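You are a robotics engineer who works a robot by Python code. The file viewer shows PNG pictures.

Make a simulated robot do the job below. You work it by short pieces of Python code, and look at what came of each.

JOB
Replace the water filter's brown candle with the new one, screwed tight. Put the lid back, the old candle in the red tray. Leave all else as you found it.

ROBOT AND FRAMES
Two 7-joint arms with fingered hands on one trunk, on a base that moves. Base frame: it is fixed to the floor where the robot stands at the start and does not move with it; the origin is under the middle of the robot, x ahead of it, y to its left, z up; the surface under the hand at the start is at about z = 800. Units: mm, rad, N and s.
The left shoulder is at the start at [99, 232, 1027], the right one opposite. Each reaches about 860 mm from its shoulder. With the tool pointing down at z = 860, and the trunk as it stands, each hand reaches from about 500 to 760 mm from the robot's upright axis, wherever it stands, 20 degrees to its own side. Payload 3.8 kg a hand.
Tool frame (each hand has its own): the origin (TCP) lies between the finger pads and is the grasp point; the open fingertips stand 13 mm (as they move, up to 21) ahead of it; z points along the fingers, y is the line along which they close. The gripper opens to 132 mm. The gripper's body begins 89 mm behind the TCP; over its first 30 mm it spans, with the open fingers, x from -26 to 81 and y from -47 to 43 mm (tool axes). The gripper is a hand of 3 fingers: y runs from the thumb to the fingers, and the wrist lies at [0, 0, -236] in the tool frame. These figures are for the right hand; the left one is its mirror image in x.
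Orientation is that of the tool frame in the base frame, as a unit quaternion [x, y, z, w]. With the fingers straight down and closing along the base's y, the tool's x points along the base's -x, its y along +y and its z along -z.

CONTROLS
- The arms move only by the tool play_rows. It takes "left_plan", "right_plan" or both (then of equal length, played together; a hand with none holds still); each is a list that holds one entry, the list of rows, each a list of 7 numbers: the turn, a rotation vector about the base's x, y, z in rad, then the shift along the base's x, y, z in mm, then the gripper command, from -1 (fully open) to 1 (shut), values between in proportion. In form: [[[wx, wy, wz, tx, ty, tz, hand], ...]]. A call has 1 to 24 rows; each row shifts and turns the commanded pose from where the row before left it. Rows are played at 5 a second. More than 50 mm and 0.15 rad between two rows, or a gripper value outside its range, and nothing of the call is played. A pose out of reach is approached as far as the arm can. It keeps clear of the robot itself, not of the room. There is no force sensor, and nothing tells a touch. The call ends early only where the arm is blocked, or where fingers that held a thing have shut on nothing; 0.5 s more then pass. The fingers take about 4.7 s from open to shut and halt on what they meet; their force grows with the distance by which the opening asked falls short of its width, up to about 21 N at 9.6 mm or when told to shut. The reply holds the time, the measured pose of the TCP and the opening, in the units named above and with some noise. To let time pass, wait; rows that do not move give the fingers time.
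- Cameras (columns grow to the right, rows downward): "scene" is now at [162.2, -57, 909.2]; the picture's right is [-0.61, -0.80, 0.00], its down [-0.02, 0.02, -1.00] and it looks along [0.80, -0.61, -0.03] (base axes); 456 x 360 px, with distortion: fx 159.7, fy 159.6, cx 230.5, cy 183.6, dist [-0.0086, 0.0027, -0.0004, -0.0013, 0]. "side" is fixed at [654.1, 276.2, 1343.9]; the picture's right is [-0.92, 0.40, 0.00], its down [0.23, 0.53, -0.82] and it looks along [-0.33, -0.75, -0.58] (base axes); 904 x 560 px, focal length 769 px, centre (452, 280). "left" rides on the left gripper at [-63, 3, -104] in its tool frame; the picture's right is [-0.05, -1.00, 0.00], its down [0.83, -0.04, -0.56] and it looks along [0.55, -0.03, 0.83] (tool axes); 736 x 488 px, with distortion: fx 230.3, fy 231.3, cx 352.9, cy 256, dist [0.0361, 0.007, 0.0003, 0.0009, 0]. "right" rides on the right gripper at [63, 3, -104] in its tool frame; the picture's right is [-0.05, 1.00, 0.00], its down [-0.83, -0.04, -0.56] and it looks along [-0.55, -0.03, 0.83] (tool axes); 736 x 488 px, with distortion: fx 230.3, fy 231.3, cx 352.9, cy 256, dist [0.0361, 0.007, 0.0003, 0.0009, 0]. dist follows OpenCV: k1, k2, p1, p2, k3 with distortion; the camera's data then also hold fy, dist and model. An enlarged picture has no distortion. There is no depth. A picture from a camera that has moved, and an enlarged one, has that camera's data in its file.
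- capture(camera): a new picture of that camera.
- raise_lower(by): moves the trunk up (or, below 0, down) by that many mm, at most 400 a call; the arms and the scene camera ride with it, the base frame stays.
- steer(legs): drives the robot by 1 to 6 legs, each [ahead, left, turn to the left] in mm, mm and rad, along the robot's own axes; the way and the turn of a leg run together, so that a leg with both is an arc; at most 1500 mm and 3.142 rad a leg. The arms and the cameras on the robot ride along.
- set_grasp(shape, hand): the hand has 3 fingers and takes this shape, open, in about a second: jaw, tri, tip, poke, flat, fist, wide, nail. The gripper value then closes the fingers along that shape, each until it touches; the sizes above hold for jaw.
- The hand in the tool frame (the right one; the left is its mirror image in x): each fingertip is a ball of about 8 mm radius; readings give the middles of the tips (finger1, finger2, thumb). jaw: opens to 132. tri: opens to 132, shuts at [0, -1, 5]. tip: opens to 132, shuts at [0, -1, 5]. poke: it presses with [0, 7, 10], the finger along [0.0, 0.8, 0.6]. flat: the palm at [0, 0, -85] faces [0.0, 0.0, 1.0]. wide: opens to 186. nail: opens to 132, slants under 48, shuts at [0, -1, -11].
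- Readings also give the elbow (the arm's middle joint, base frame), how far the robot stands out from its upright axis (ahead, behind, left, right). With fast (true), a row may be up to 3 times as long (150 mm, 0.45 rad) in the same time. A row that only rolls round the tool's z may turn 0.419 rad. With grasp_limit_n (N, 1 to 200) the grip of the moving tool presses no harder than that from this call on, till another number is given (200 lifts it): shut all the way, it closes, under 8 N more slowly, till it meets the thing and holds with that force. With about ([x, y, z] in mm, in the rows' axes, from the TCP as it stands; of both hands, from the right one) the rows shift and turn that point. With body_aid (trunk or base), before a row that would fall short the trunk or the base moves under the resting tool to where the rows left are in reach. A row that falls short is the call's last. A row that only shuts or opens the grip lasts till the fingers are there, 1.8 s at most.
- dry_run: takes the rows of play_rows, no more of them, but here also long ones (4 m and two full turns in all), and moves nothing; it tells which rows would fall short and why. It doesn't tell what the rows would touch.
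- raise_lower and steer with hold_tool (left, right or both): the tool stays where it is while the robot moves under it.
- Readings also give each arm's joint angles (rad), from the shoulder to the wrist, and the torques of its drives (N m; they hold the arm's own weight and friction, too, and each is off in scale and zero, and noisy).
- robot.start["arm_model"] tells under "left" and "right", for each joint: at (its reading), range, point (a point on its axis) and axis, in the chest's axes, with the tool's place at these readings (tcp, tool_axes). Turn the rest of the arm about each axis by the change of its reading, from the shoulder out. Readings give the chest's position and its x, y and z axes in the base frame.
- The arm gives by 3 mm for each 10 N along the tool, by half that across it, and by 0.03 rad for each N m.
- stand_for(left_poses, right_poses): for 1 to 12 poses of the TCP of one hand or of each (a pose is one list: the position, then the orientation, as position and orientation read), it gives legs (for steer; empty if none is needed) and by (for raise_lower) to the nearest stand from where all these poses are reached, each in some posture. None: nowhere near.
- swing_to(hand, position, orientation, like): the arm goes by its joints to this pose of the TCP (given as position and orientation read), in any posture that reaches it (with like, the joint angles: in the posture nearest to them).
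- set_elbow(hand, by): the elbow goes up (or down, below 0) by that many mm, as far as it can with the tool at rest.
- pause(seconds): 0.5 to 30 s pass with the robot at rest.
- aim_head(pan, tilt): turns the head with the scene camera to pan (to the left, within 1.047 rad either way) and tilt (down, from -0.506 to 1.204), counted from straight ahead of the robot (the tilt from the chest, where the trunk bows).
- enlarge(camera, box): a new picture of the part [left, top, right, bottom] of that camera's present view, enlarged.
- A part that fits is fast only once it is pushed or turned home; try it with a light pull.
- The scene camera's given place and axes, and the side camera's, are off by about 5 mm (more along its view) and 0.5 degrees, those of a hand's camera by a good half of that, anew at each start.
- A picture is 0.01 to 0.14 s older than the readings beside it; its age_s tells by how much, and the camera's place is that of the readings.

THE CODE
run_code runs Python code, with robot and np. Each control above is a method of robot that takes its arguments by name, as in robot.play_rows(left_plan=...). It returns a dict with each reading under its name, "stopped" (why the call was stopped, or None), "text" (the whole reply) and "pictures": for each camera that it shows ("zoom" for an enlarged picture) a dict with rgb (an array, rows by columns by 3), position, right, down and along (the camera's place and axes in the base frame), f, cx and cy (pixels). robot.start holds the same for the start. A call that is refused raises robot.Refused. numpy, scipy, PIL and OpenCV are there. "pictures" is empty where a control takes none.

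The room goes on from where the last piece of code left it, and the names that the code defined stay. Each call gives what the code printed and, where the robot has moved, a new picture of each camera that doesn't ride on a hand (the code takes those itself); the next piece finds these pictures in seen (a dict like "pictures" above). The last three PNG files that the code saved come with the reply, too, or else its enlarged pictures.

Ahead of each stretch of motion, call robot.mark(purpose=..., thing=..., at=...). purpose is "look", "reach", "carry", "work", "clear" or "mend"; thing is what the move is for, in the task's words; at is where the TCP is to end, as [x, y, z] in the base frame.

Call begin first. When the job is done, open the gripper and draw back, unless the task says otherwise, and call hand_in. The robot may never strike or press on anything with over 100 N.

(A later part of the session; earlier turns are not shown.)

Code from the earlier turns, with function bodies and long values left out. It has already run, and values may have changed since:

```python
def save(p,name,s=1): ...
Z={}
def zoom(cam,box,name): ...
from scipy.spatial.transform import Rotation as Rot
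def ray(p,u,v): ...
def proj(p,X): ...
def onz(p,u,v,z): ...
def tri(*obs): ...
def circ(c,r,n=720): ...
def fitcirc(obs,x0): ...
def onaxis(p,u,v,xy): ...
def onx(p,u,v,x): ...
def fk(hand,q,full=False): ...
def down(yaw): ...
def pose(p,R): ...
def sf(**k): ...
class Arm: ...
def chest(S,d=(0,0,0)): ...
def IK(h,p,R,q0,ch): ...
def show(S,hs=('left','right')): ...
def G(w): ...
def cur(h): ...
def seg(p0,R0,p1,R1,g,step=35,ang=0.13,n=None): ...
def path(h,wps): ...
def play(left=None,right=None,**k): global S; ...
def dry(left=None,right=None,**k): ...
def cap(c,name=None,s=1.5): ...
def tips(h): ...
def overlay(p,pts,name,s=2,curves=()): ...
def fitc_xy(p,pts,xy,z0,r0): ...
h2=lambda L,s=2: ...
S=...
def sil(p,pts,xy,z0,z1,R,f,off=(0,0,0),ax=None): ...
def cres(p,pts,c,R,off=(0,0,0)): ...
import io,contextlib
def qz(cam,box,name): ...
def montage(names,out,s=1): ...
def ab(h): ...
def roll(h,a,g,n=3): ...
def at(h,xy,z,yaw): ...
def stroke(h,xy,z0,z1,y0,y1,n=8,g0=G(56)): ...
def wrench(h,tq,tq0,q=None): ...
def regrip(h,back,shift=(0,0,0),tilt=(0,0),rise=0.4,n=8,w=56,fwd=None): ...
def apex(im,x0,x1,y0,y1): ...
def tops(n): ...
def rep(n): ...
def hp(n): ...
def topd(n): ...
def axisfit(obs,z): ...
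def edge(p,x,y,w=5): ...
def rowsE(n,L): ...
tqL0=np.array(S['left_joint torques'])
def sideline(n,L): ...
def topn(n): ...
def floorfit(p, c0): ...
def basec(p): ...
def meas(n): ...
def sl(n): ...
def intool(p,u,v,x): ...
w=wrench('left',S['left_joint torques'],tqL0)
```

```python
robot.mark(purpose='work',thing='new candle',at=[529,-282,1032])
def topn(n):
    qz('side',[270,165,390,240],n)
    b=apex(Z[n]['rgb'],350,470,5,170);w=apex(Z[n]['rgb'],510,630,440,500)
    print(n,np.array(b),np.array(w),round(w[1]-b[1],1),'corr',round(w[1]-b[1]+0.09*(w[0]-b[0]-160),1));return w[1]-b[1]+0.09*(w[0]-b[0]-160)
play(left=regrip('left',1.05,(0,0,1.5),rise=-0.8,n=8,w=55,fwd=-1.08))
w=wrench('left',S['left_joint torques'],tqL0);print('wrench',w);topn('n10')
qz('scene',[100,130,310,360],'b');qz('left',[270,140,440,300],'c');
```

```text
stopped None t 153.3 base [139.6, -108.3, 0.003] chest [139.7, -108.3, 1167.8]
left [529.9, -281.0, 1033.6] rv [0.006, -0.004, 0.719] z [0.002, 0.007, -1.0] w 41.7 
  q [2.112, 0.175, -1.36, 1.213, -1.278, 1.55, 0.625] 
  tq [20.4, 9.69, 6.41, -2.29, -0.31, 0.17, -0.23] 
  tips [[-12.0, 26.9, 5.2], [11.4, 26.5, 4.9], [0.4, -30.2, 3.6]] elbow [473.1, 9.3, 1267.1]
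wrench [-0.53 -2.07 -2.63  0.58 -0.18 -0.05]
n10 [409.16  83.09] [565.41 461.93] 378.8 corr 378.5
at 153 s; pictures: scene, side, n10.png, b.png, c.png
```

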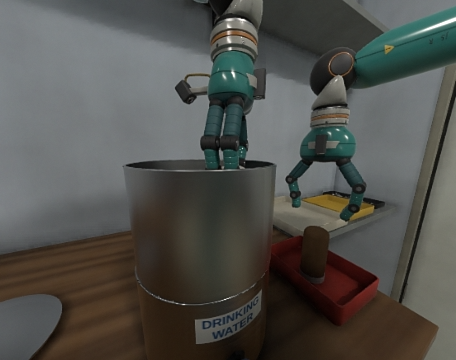

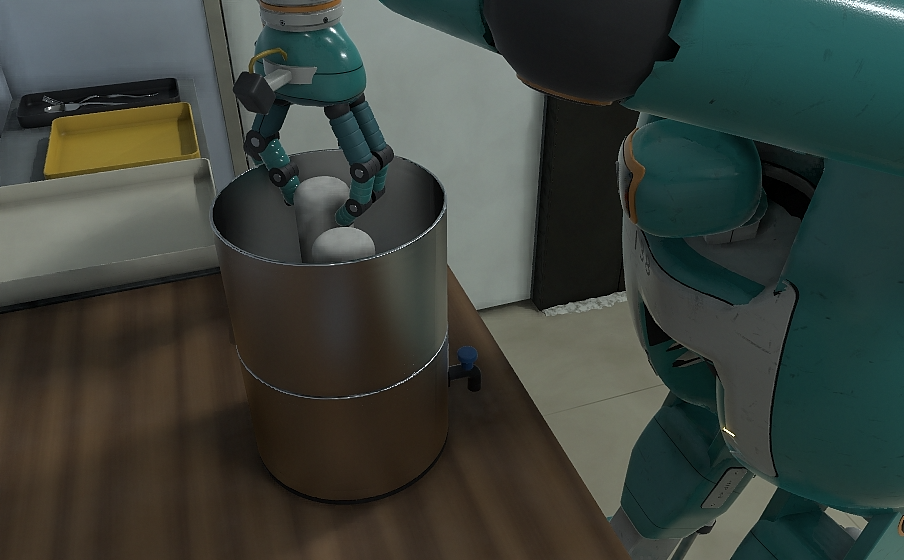

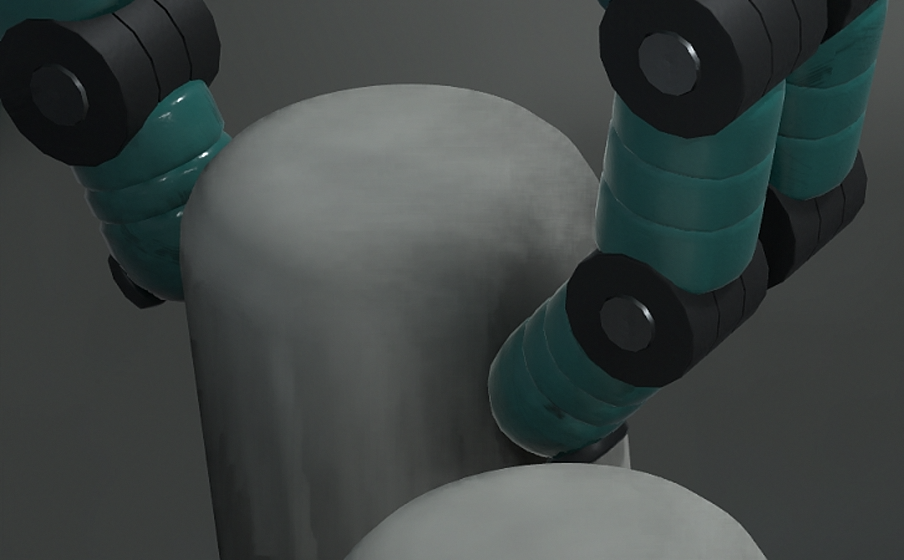

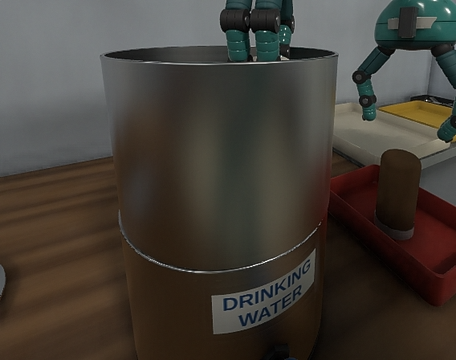

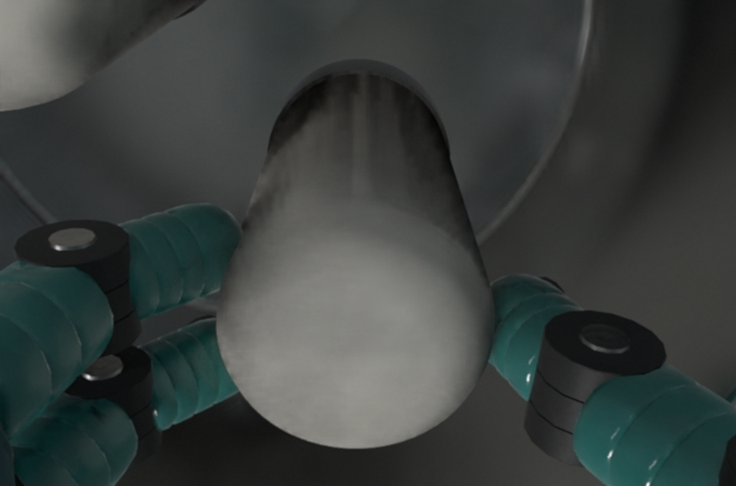

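```python
TIN=0.55+1.08;kk=10
def strokes(n,shift=(0,0,0.7)):
    global TIN,kk
    for k in range(n):
        with contextlib.redirect_stdout(io.StringIO()):
            ok=play(left=regrip('left',1.08,shift if k==0 else (0,0,0.7),rise=-0.7,n=8,w=55))
        TIN+=1.08;kk+=1
        w=wrench('left',S['left_joint torques'],tqL0);print('turns %.2f'%(TIN/6.283),S['left_position'],S['left_width'],'j7',S['left_joint torques'][6],w,S['stopped']);topn('n%d'%kk)
        if not ok or S['left_joint torques'][6]<-0.33 or np.linalg.norm(w[:2])>7: break
strokes(5,(0.3,0.5,0.7))
qz('scene',[100,130,310,360],'b');
```

```text
turns 0.43 [530.0, -280.6, 1033.6] 41.0 j7 -0.23 [-0.02  2.18 -3.49 -0.18 -0.27 -0.05] None
n11 [409.32  85.58] [565.67 462.  ] 376.4 corr 376.1
turns 0.60 [530.7, -280.9, 1032.9] 41.1 j7 -0.24 [-2.42 -5.41  0.94  0.9  -0.27 -0.06] None
n12 [410.13  87.55] [565.75 461.83] 374.3 corr 373.9
turns 0.78 [530.5, -283.2, 1032.9] 41.0 j7 -0.19 [-0.96  0.06 -3.25  0.05 -0.28 -0.01] None
n13 [410.31  90.  ] [565.61 461.84] 371.8 corr 371.4
turns 0.95 [530.6, -283.1, 1032.7] 41.7 j7 -0.21 [-2.38 -0.69 -3.29  0.46 -0.09 -0.03] None
n14 [410.58  92.42] [565.8  461.88] 369.5 corr 369.0
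turns 1.12 [530.7, -282.8, 1033.2] 41.1 j7 -0.22 [-2.56 -0.81 -3.24  0.38 -0.1  -0.04] None
n15 [410.96  94.67] [565.34 461.8 ] 367.1 corr 366.6
at 179 s; pictures: scene, side, n14.png, n15.png, b.png
```

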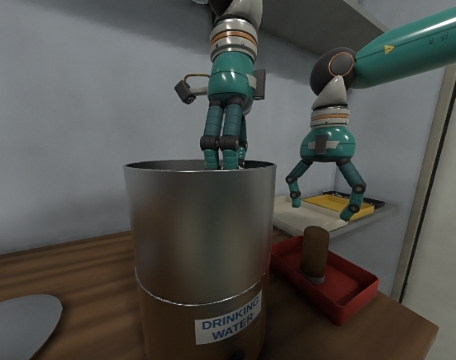

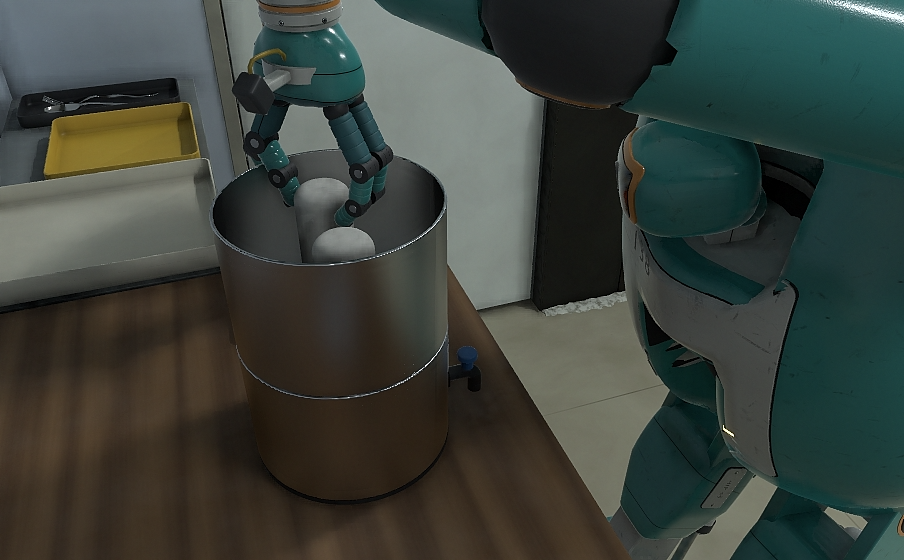

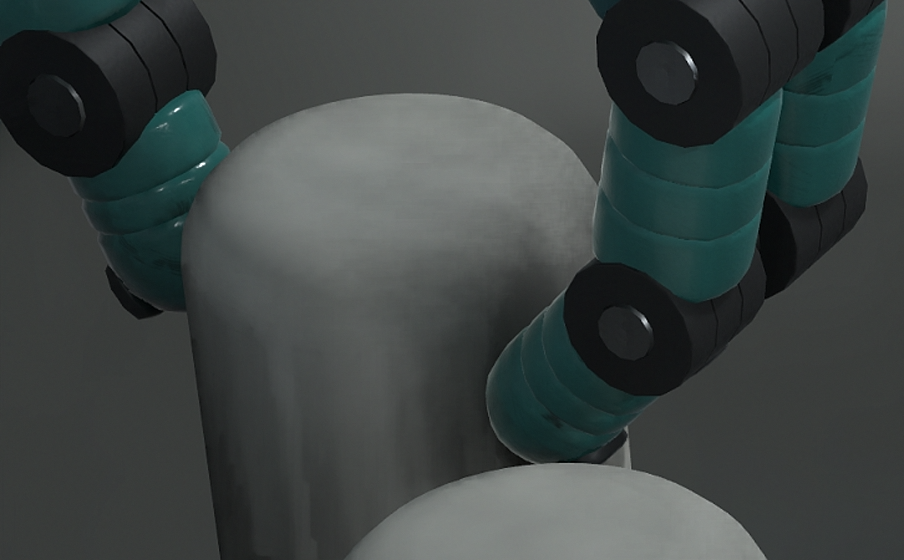

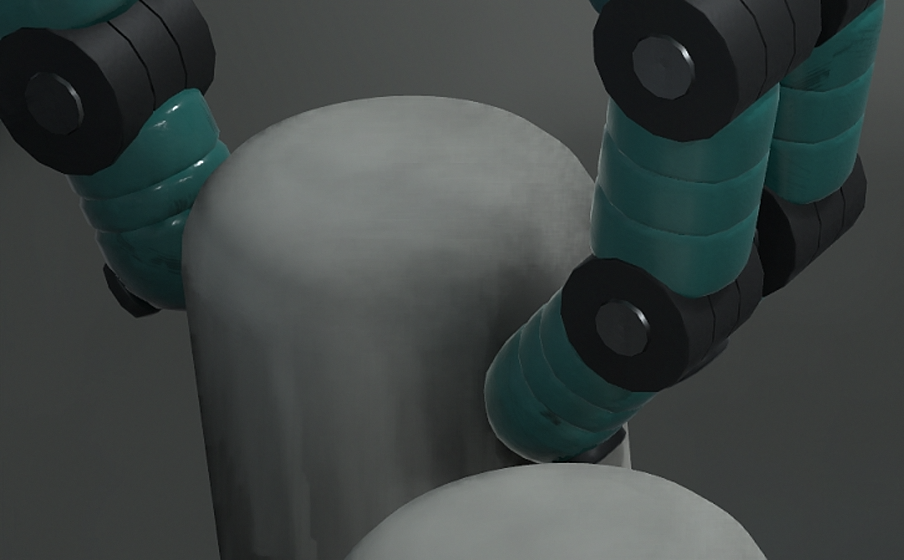

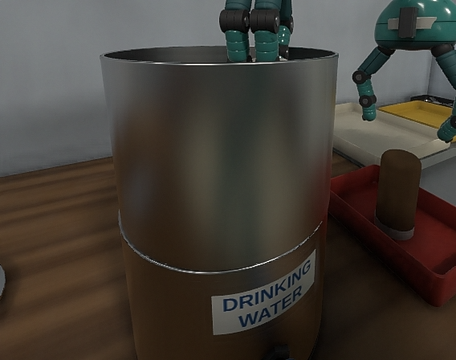

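```python
strokes(9,(0.3,0,0.3))
qz('scene',[100,130,310,360],'b');qz('left',[270,140,440,300],'c');
```

```text
turns 1.29 [529.7, -282.4, 1033.6] 40.5 j7 -0.23 [ 0.15  2.08 -2.98 -0.12 -0.58 -0.06] None
n16 [411.08  97.2 ] [566.87 461.93] 364.7 corr 364.4
turns 1.46 [531.1, -281.0, 1031.7] 41.4 j7 -0.23 [-0.9  -2.04  1.22  0.59 -0.22 -0.05] None
n17 [411.47  99.35] [566.56 461.86] 362.5 corr 362.1
turns 1.63 [530.7, -281.9, 1033.1] 41.4 j7 -0.14 [-2.08  0.56 -5.83  0.22 -0.02  0.04] None
n18 [411.87 101.89] [565.86 461.88] 360.0 corr 359.5
turns 1.81 [529.1, -280.8, 1032.7] 41.3 j7 -0.22 [-1.45  0.07 -2.34  0.03 -0.27 -0.04] None
n19 [412.12 103.96] [565.9 461.9] 357.9 corr 357.4
turns 1.98 [530.0, -281.6, 1032.0] 40.6 j7 -0.23 [ 1.16  0.   -2.91  0.41 -0.13 -0.05] None
n20 [412.32 106.56] [566.  461.9] 355.3 corr 354.8
turns 2.15 [530.2, -282.1, 1031.9] 42.0 j7 -0.2 [-1.06 -4.68 -2.67  0.97  0.12 -0.01] None
n21 [412.71 108.62] [565.98 461.88] 353.3 corr 352.7
turns 2.32 [529.8, -282.1, 1032.4] 40.7 j7 -0.22 [-0.68  1.44 -3.59  0.11 -0.56 -0.05] None
n22 [412.82 111.33] [565.87 462.16] 350.8 corr 350.2
turns 2.49 [529.5, -281.9, 1032.1] 40.9 j7 -0.27 [-0.39  1.8   1.44 -0.06 -0.51 -0.1 ] None
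n23 [415.21 114.14] [587.4  463.47] 349.3 corr 350.4
turns 2.67 [528.4, -282.5, 1033.5] 40.9 j7 -0.21 [ 2.43 -0.77 -3.36  0.4  -0.43 -0.03] None
n24 [415.49 116.6 ] [566.59 463.08] 346.5 corr 345.7
at 226 s; pictures: scene, side, n24.png, b.png, c.png
```

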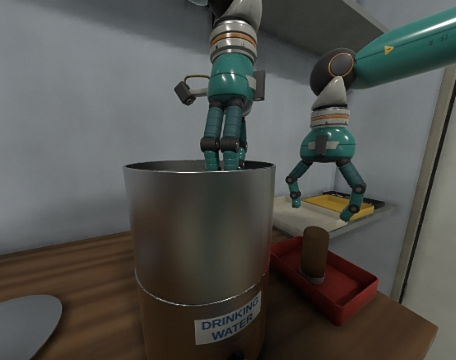

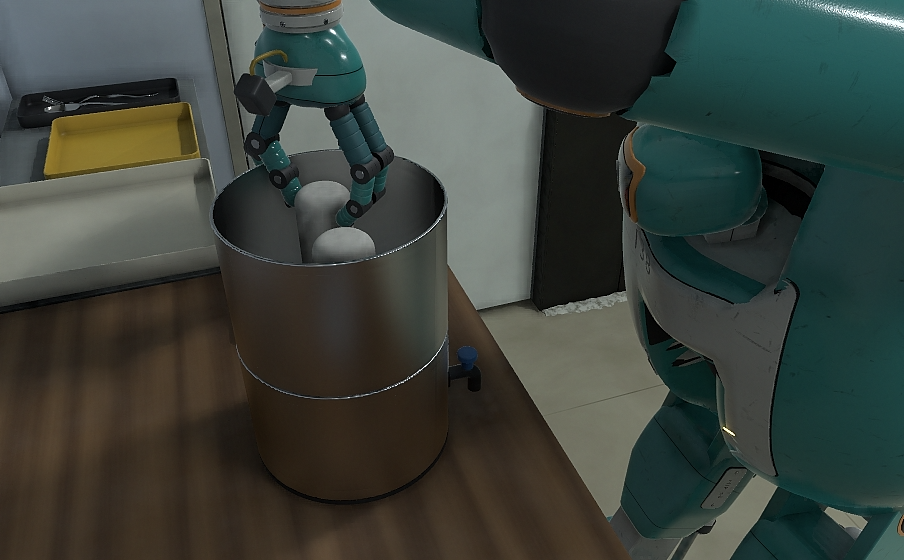

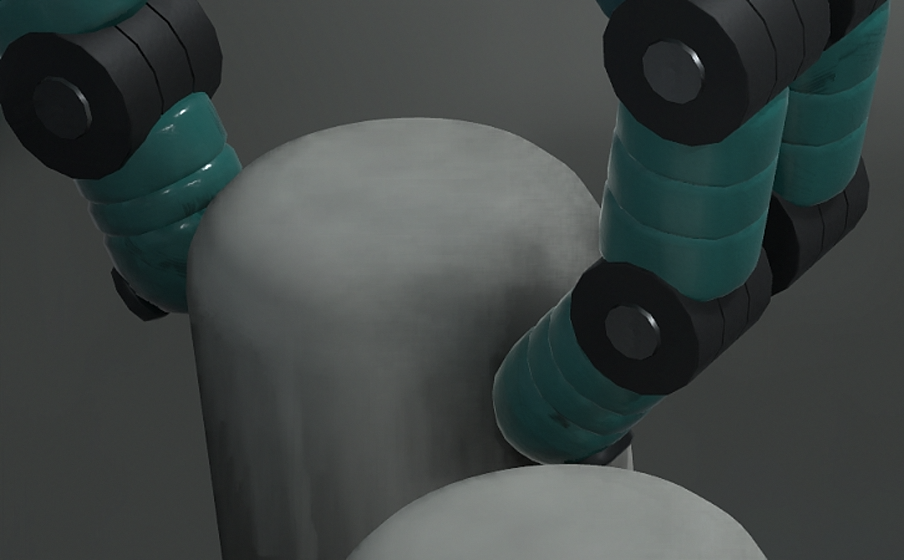

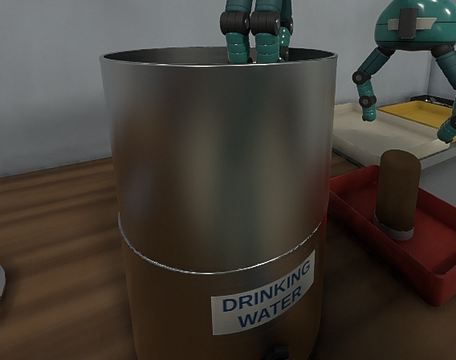

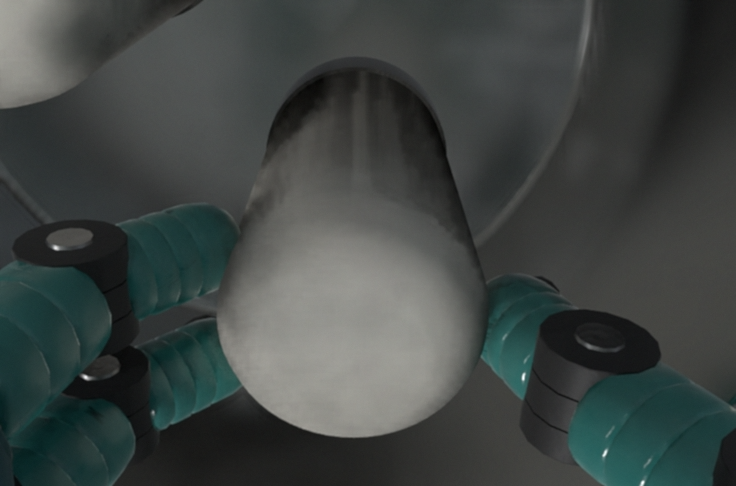

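```python
RH=Rot.from_rotvec([0,0,-0.07])*Rot.from_rotvec([np.radians(67),0,0])*down(np.pi)
def thumb_at(p): return np.array(p,float)-RH.apply([0,-75,4])
P_,R_=cur('right')
Rm=Rot.from_rotvec((RH*R_.inv()).as_rotvec()*0.3)*R_
Rm2=Rot.from_rotvec((RH*R_.inv()).as_rotvec()*0.85)*R_
rr=path('right',[([505,-455,1010],Rm,-1),([518,-410,1022],Rm2,-1),(thumb_at([523,-338,1082]),RH,-1)])
print(len(rr),thumb_at([523,-338,1082]));dry(right=rr)
hp_=np.array([[12,74,5],[-12,74,5],[0,-75,4],[12,53,-52],[-12,53,-52],[0,-53,-49],[70,3,-104],[-35,0,-120],[0,0,-110],[0,0,-236]]);hr=np.array([9,9,9,11,11,11,24,15,45,48])
p,R=P_.copy(),R_;q=S['right_joint angles'];ch=chest(S)
for r_ in rr:
    p=p+r_[3:6];R=Rot.from_rotvec(r_[:3])*R;X=R.apply(hp_)+p
    def dc(c,rad,z0,z1): return (np.hypot(np.maximum(np.hypot(*(X[:,:2]-c).T)-rad,0),np.maximum(np.maximum(X[:,2]-z1,z0-X[:,2]),0))-hr).min()
    q,e,pts=IK('right',p,R,q,ch)
    print(round(dc([530,-241],92,800,1056)),round(dc([497,-468],25,800,917)),round(dc([529,-282],55,1100,1320)),q,round(e,1),pts[3].round())
```

```text
13 [ 520.69 -370.91 1014.53]
every row is in reach
right fingertips at the last pose, as now bent (base frame): [[533.0, -385.0, 972.0], [509.0, -383.0, 972.0], [523.0, -350.0, 1054.0]]
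99 57 94 [ 1.51  1.81 -1.34  2.19 -1.35  1.29  0.33] 0.0 [ 247. -650. 1265.]
91 58 100 [ 1.51  1.87 -1.33  2.19 -1.28  1.21  0.18] 0.0 [ 228. -652. 1271.]
83 59 104 [ 1.51  1.93 -1.33  2.19 -1.2   1.14  0.02] 0.0 [ 211. -652. 1276.]
76 60 98 [ 1.51  1.98 -1.34  2.17 -1.1   1.08 -0.16] 0.0 [ 197. -652. 1280.]
66 52 86 [ 1.5   2.   -1.37  2.16 -1.    1.   -0.35] 0.0 [ 188. -652. 1281.]
57 45 73 [ 1.49  2.02 -1.41  2.14 -0.89  0.93 -0.55] 0.0 [ 183. -652. 1281.]
49 40 62 [ 1.49  2.02 -1.45  2.11 -0.75  0.89 -0.77] 0.0 [ 182. -653. 1280.]
42 37 51 [ 1.49  2.01 -1.5   2.08 -0.61  0.88 -1.  ] 0.0 [ 184. -653. 1278.]
38 34 42 [ 1.49  1.99 -1.55  2.04 -0.47  0.89 -1.22] 0.0 [ 190. -654. 1275.]
36 32 34 [ 1.49  1.96 -1.59  1.99 -0.34  0.92 -1.43] 0.0 [ 200. -655. 1271.]
36 30 27 [ 1.48  1.92 -1.62  1.94 -0.22  0.97 -1.62] 0.0 [ 212. -655. 1266.]
25 34 15 [ 1.46  1.86 -1.65  1.92 -0.13  0.99 -1.79] 0.0 [ 230. -655. 1258.]
18 47 9 [ 1.43  1.79 -1.65  1.89 -0.05  1.01 -1.94] 0.0 [ 250. -653. 1249.]
at 226 s; pictures: scene, side
```

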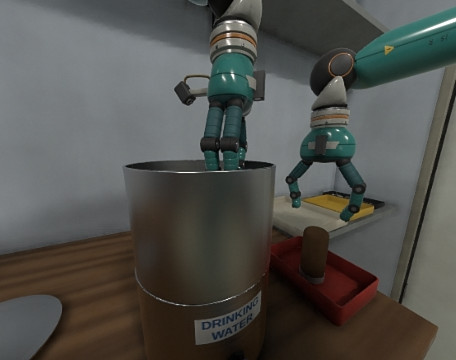

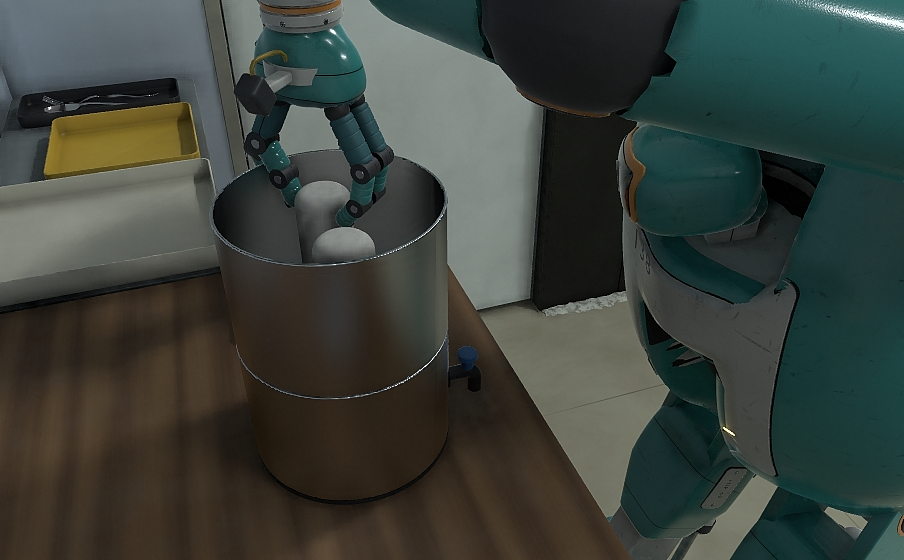

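```python
strokes(1,(0,0,0))
if S['left_joint torques'][6]>-0.45 and not S['stopped']:
    robot.mark(purpose='reach',thing='water filter (to steady it)',at=[521,-356,992])
    play(left=[[0,0,0,0,0,0,G(55)]]+[[0,0,0.135,0,0,-0.12,G(55)]]*8,right=[[0,0,0,0,0,0,G(72)]]+rr)
    qz('scene',[215,100,345,210],'b');save(Z['b'],'b.png',2);qz('side',[230,70,420,220],'a');cap('right','r7');
```

```text
turns 2.84 [530.5, -282.3, 1030.1] 41.2 j7 -0.19 [-1.94 -4.35 -2.49  0.73 -0.14 -0.01] None
n25 [415.75 118.67] [567.75 463.13] 344.5 corr 343.7
stopped None t 235.3 base [139.6, -108.3, 0.003] chest [137.6, -107.8, 1168.8]
left [530.2, -280.7, 1030.8] rv [0.009, -0.005, 1.815] z [-0.004, 0.008, -1.0] w 54.3 
  q [2.152, 0.182, -1.436, 1.215, -1.204, 1.494, 1.7] 
  tq [20.72, 9.14, 6.14, -2.8, -0.01, 0.01, -0.2] 
  tips [[-11.9, 35.1, 4.7], [11.4, 35.0, 6.2], [-0.3, -37.0, 4.2]] elbow [470.3, 9.5, 1283.5]
right [522.0, -371.4, 1015.0] rv [-0.065, -1.701, 2.567] z [0.069, 0.918, -0.39] w 132.0 
  q [1.382, 1.794, -1.593, 1.888, -0.054, 1.014, -1.929] 
  tq [5.21, 6.82, 7.08, -0.13, 0.42, 0.2, 0.05] 
  tips [[12.3, 74.3, 5.8], [-12.7, 74.6, 6.1], [-0.2, -75.7, 5.4]] elbow [251.1, -653.7, 1247.3]
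at 235 s; pictures: scene, side, b.png, a.png, r7.png
```

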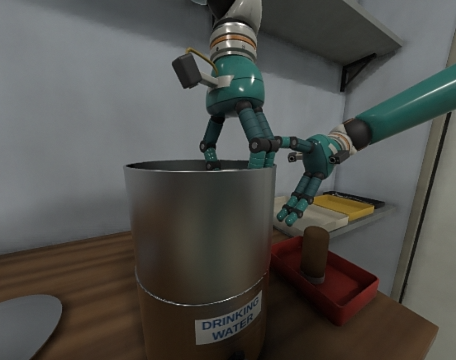

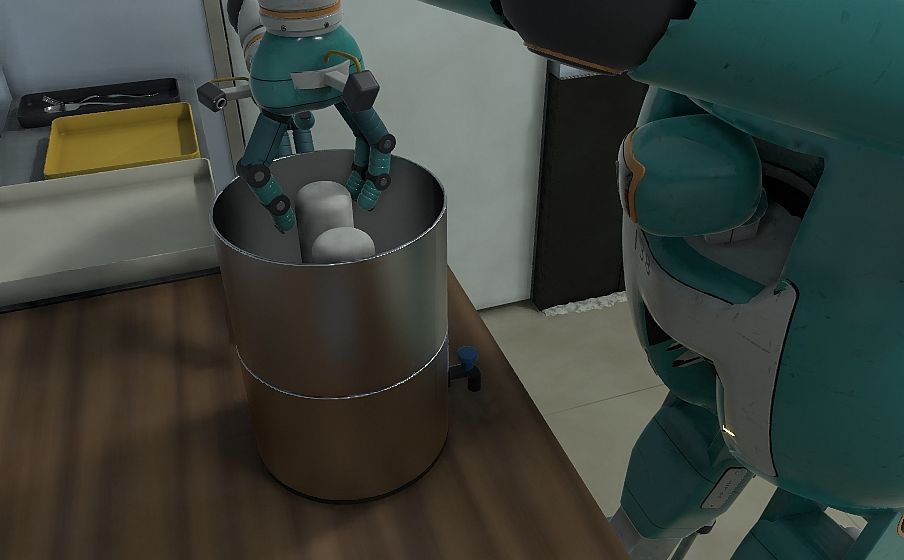

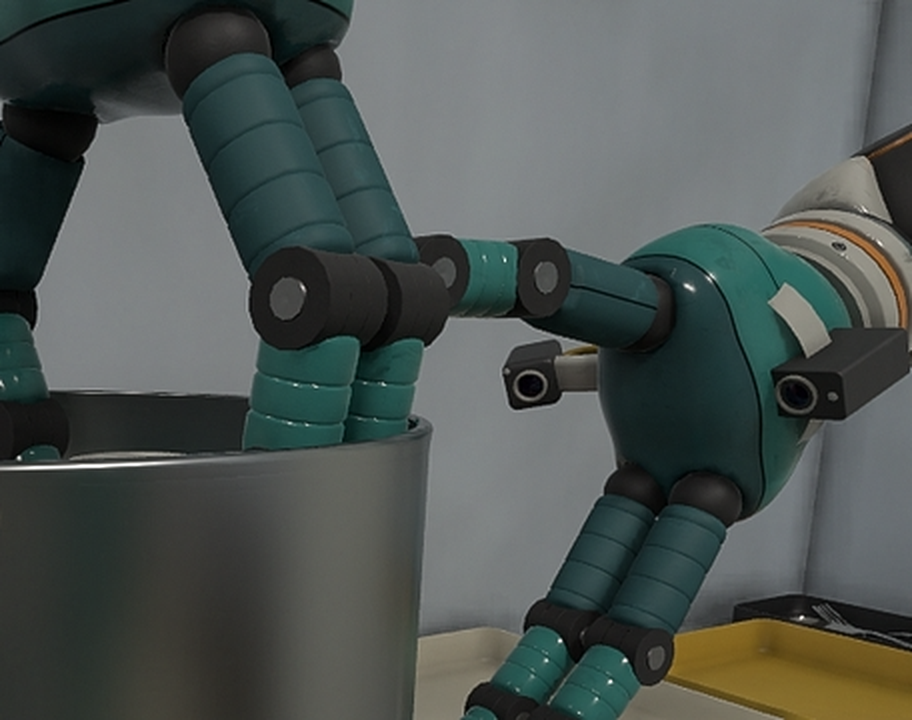

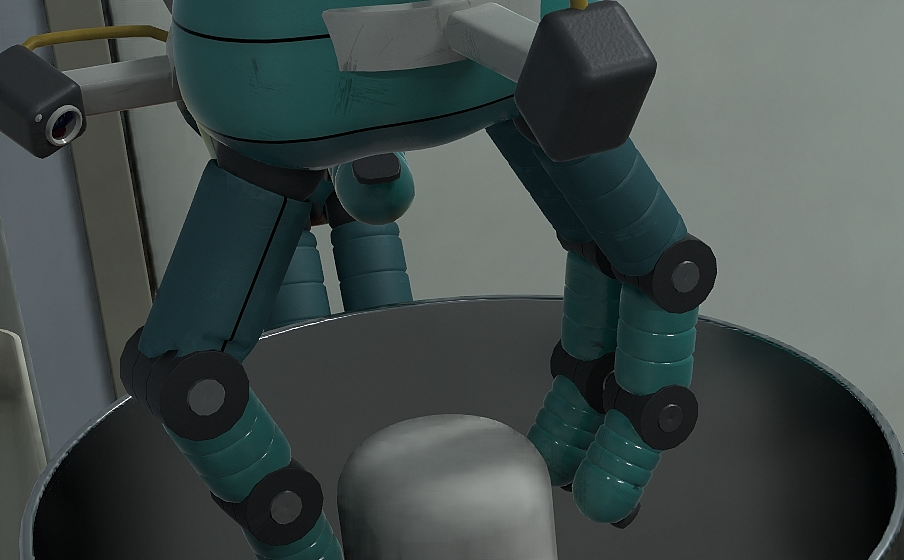

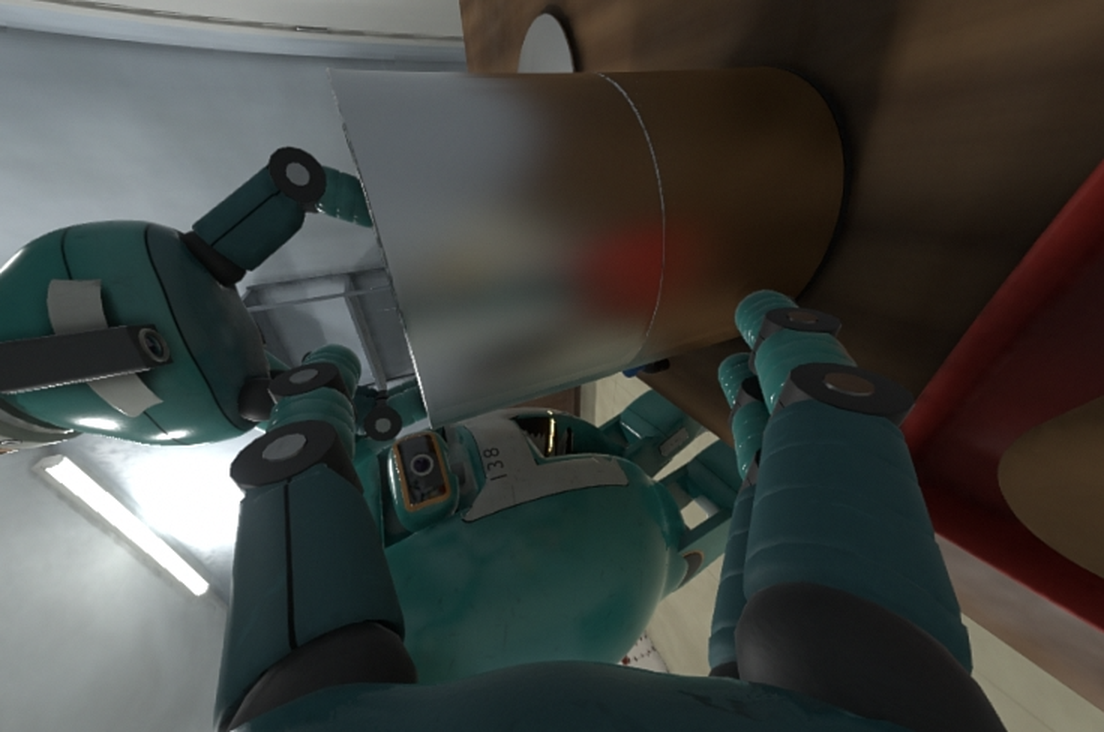

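```python
print(tips('right'))
play(right=[[0,0,0,0,10,-4,-1],[0,0,0,0,5,-9,-1]])
tqR1=np.array(S['right_joint torques'])
robot.mark(purpose='work',thing='water filter (to steady it)',at=[522,-356,992])
play(right=[[0,0,0,0,0,-3,-1]]*3)
print(wrench('right',S['right_joint torques'],tqR1),tips('right')[2])
qz('scene',[100,130,310,360],'b');save(Z['b'],'b.png',2);qz('side',[230,70,420,220],'a');cap('left','c');
```

```text
[[ 532.55 -395.87  944.32]
 [ 507.63 -393.84  943.91]
 [ 524.33 -337.   1082.61]]
stopped None t 236.1 base [139.6, -108.3, 0.003] chest [137.6, -107.6, 1169.0]
right [522.0, -357.3, 1001.6] rv [-0.059, -1.701, 2.567] z [0.066, 0.919, -0.39] w 132.0 
  q [1.449, 1.761, -1.696, 1.915, -0.035, 0.956, -1.969] 
  tq [5.28, 5.63, 7.28, -0.04, 0.43, 0.24, 0.0] 
  tips [[12.3, 74.3, 5.8], [-12.7, 74.6, 6.1], [-0.2, -75.7, 5.4]] elbow [259.2, -651.5, 1243.7]
stopped None t 236.9 base [139.6, -108.3, 0.003] chest [137.4, -107.6, 1169.1]
right [521.6, -356.3, 993.9] rv [-0.062, -1.702, 2.568] z [0.066, 0.919, -0.39] w 132.0 
  q [1.429, 1.747, -1.698, 1.908, -0.026, 0.948, -1.993] 
  tq [5.01, 5.64, 6.13, -0.5, 0.26, 0.18, -0.04] 
  tips [[12.3, 74.3, 5.8], [-12.7, 74.6, 6.1], [-0.1, -76.3, 3.8]] elbow [266.7, -649.0, 1242.9]
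[ 0.21 -1.37 -1.88  0.33 -0.02  0.1 ] [ 523.88 -323.14 1062.69]
at 237 s; pictures: scene, side, b.png, a.png, c.png
```

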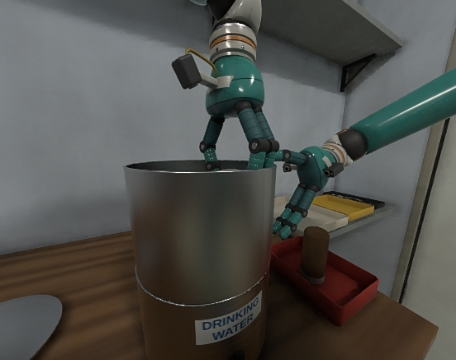

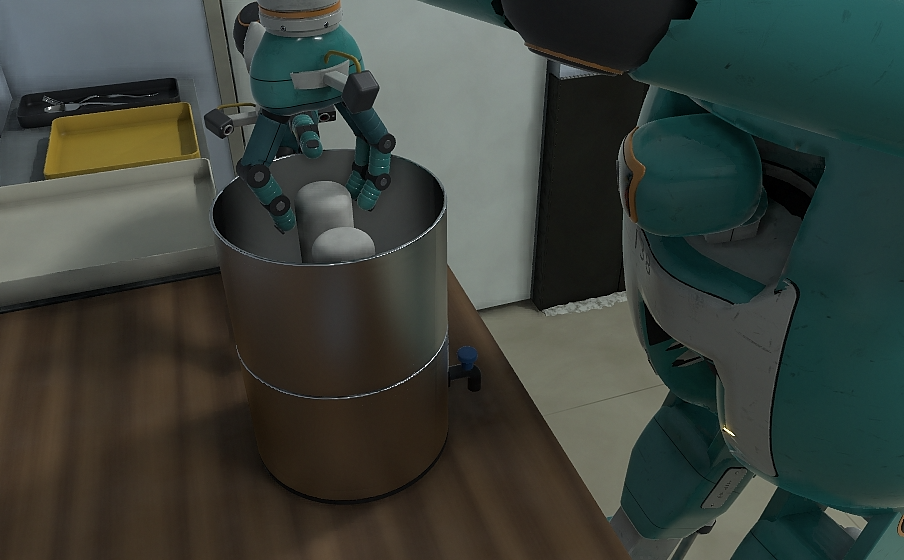

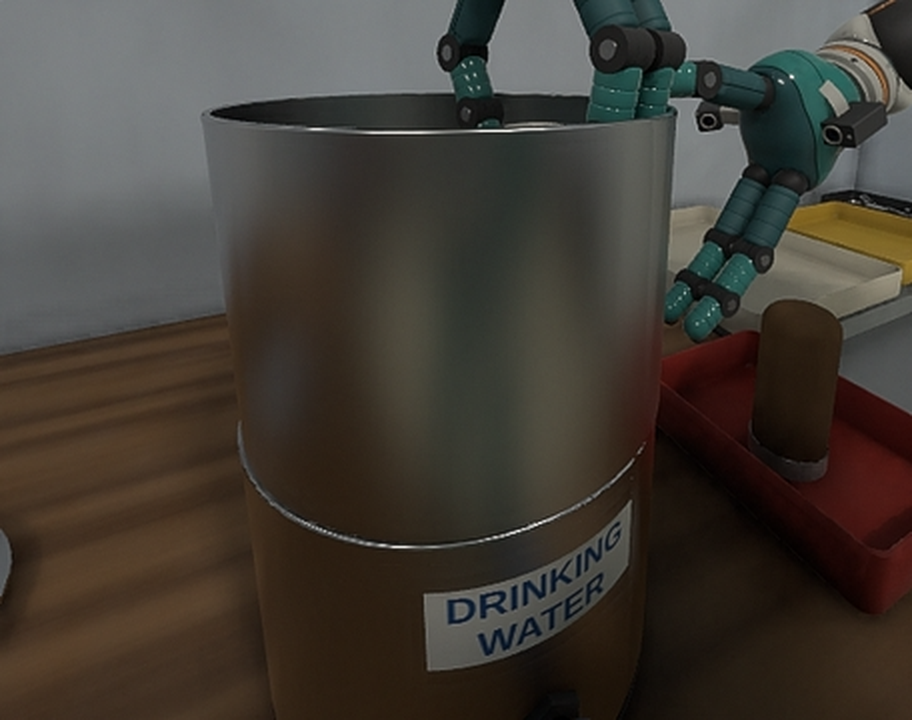

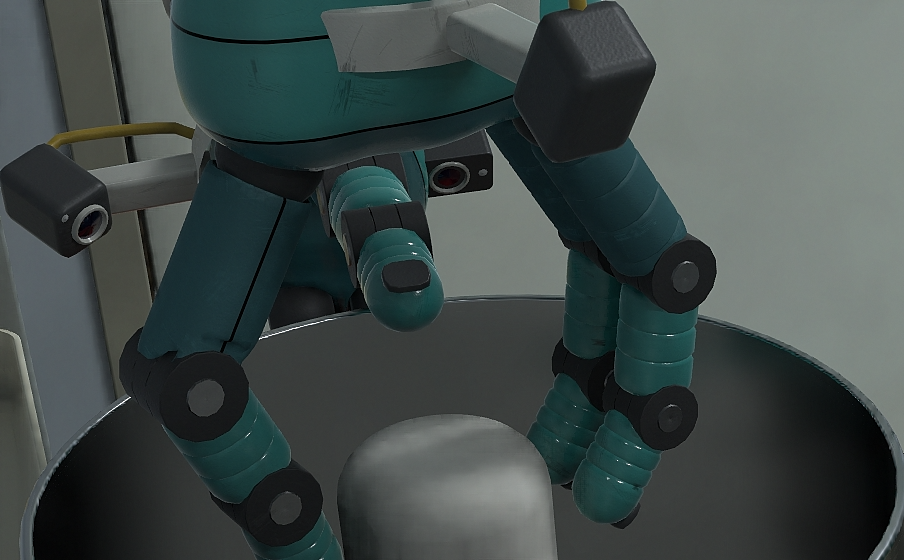

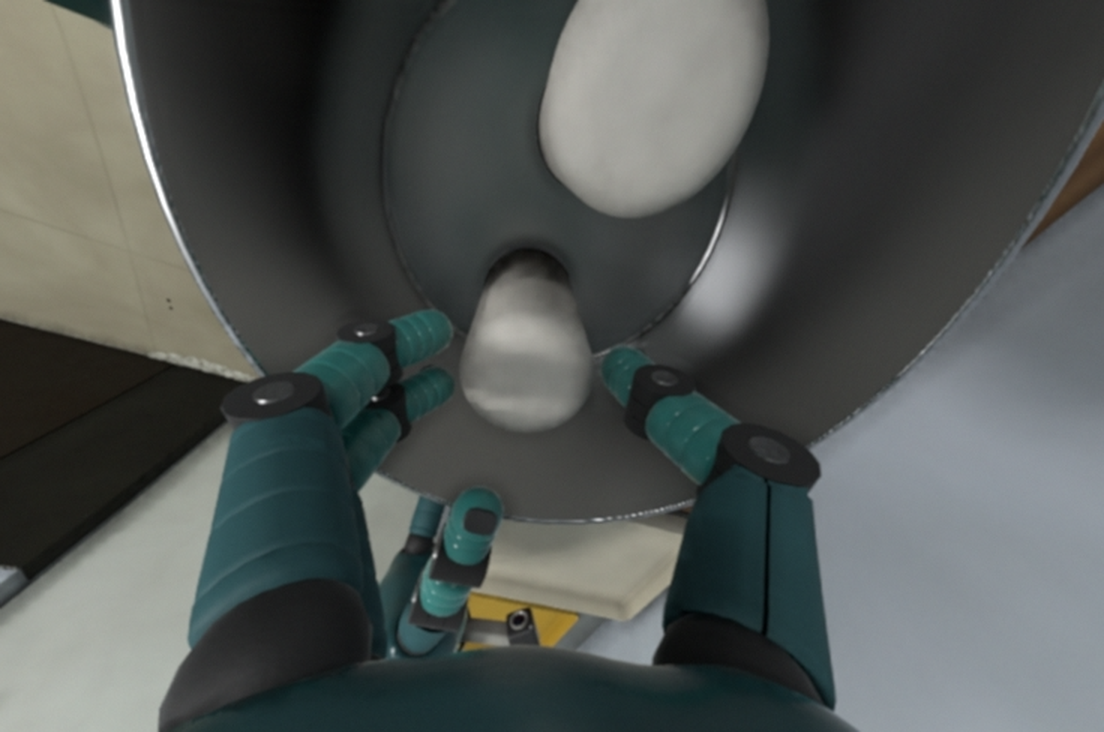

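```python
play(right=[[0,0,0,0,0.5,-2.2,-1]]*2)
w=wrench('right',S['right_joint torques'],tqR1);print(w,tips('right')[2])
qz('scene',[100,130,310,360],'b');qz('side',[230,70,420,220],'a');topn('n26');
```

```text
stopped None t 237.8 base [139.6, -108.3, 0.003] chest [137.3, -107.5, 1169.1]
right [522.2, -355.3, 988.9] rv [-0.065, -1.703, 2.562] z [0.07, 0.919, -0.387] w 131.5 
  q [1.419, 1.74, -1.7, 1.906, -0.019, 0.944, -2.009] 
  tq [4.43, 5.95, 5.05, -0.25, -0.2, -0.07, 0.02] 
  tips [[12.3, 74.3, 5.8], [-12.7, 74.6, 6.1], [-0.9, -79.5, 1.7]] elbow [264.8, -652.3, 1243.3]
[-1.68 -1.01 -3.56  0.02 -0.1  -0.3 ] [ 523.81 -322.98 1061.54]
n26 [413.72 118.13] [565.65 461.92] 343.8 corr 343.1
at 238 s; pictures: scene, side, b.png, a.png, n26.png
```

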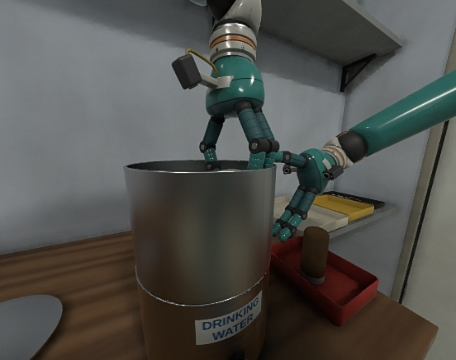

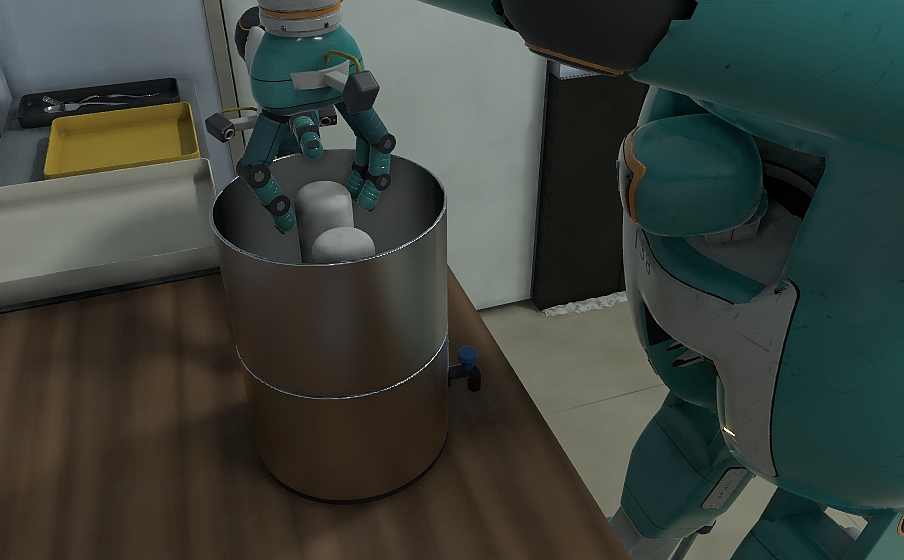

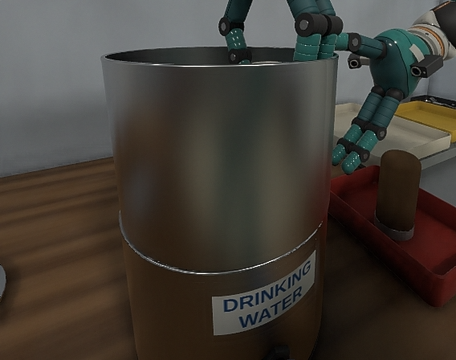

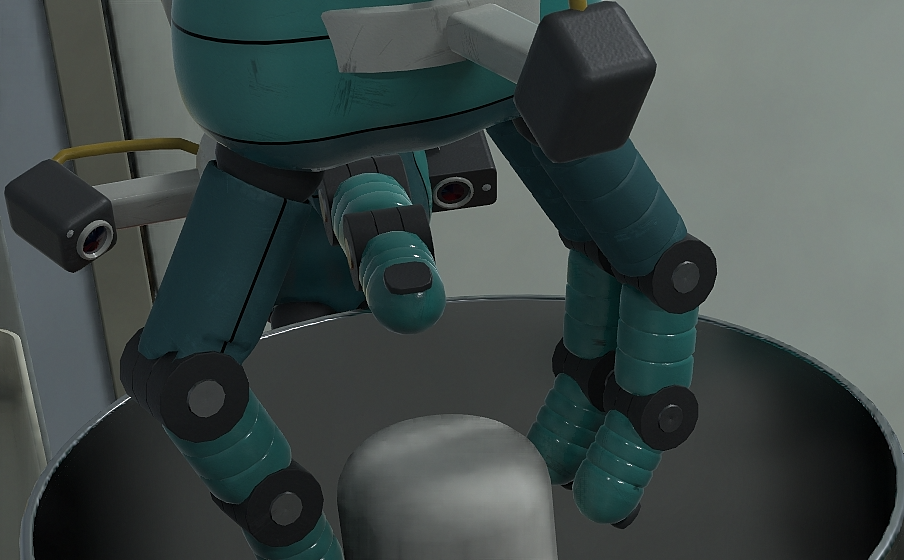

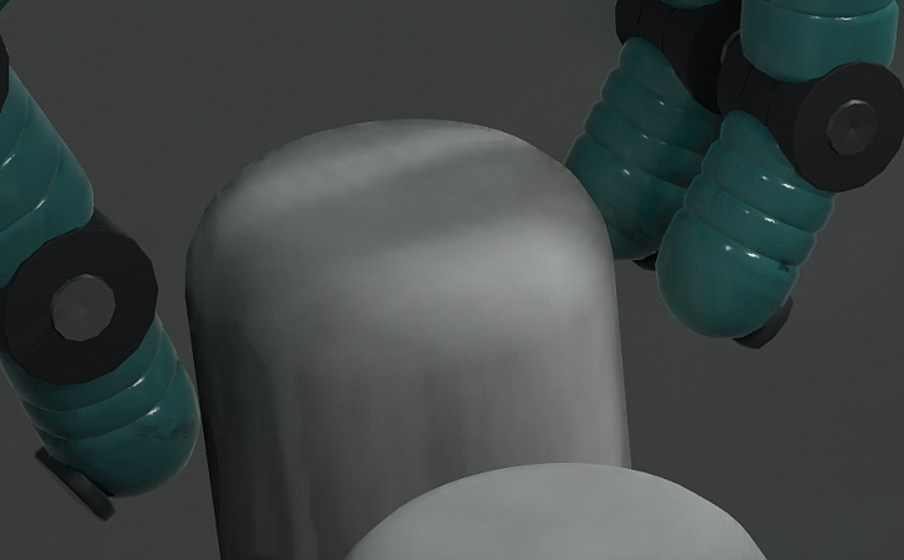

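```python
play(right=[[0,0,0,0,0,0,G(108)]],left=[[0,0,0,0,0,0,1]])
w=wrench('right',S['right_joint torques'],tqR1);print(w,tips('right')[2]);print(wrench('left',S['left_joint torques'],tqL0))
qz('scene',[100,130,310,360],'b');qz('side',[230,70,420,220],'a');topn('n27');
```

```text
stopped None t 243.0 base [139.6, -108.3, 0.003] chest [137.6, -106.8, 1169.3]
left [529.1, -280.1, 1030.2] rv [0.007, -0.007, 1.816] z [-0.001, 0.008, -1.0] w 40.5 
  q [2.15, 0.18, -1.438, 1.213, -1.204, 1.492, 1.7] 
  tq [21.97, 10.1, 7.35, -2.31, 0.23, 0.05, -0.19] 
  tips [[-12.1, 27.3, 5.0], [12.0, 27.7, 4.8], [0.2, -30.3, 4.1]] elbow [470.3, 9.5, 1283.5]
right [523.0, -354.1, 995.5] rv [-0.065, -1.724, 2.553] z [0.068, 0.925, -0.374] w 117.1 
  q [1.422, 1.744, -1.693, 1.906, -0.007, 0.955, -2.009] 
  tq [0.33, 4.94, -0.69, -1.58, -2.12, -1.04, -0.04] 
  tips [[12.2, 53.5, 10.0], [-12.4, 51.4, 9.7], [0.2, -71.2, 4.9]] elbow [263.5, -651.6, 1239.2]
[ -1.78  -3.76 -17.41   0.76  -0.16  -0.17] [ 525.4  -323.03 1059.71]
[-1.84 -2.24  0.89  0.45  0.02 -0.01]
n27 [414.4  118.23] [566.05 461.81] 343.6 corr 342.8
at 244 s; pictures: scene, side, b.png, a.png, n27.png
```

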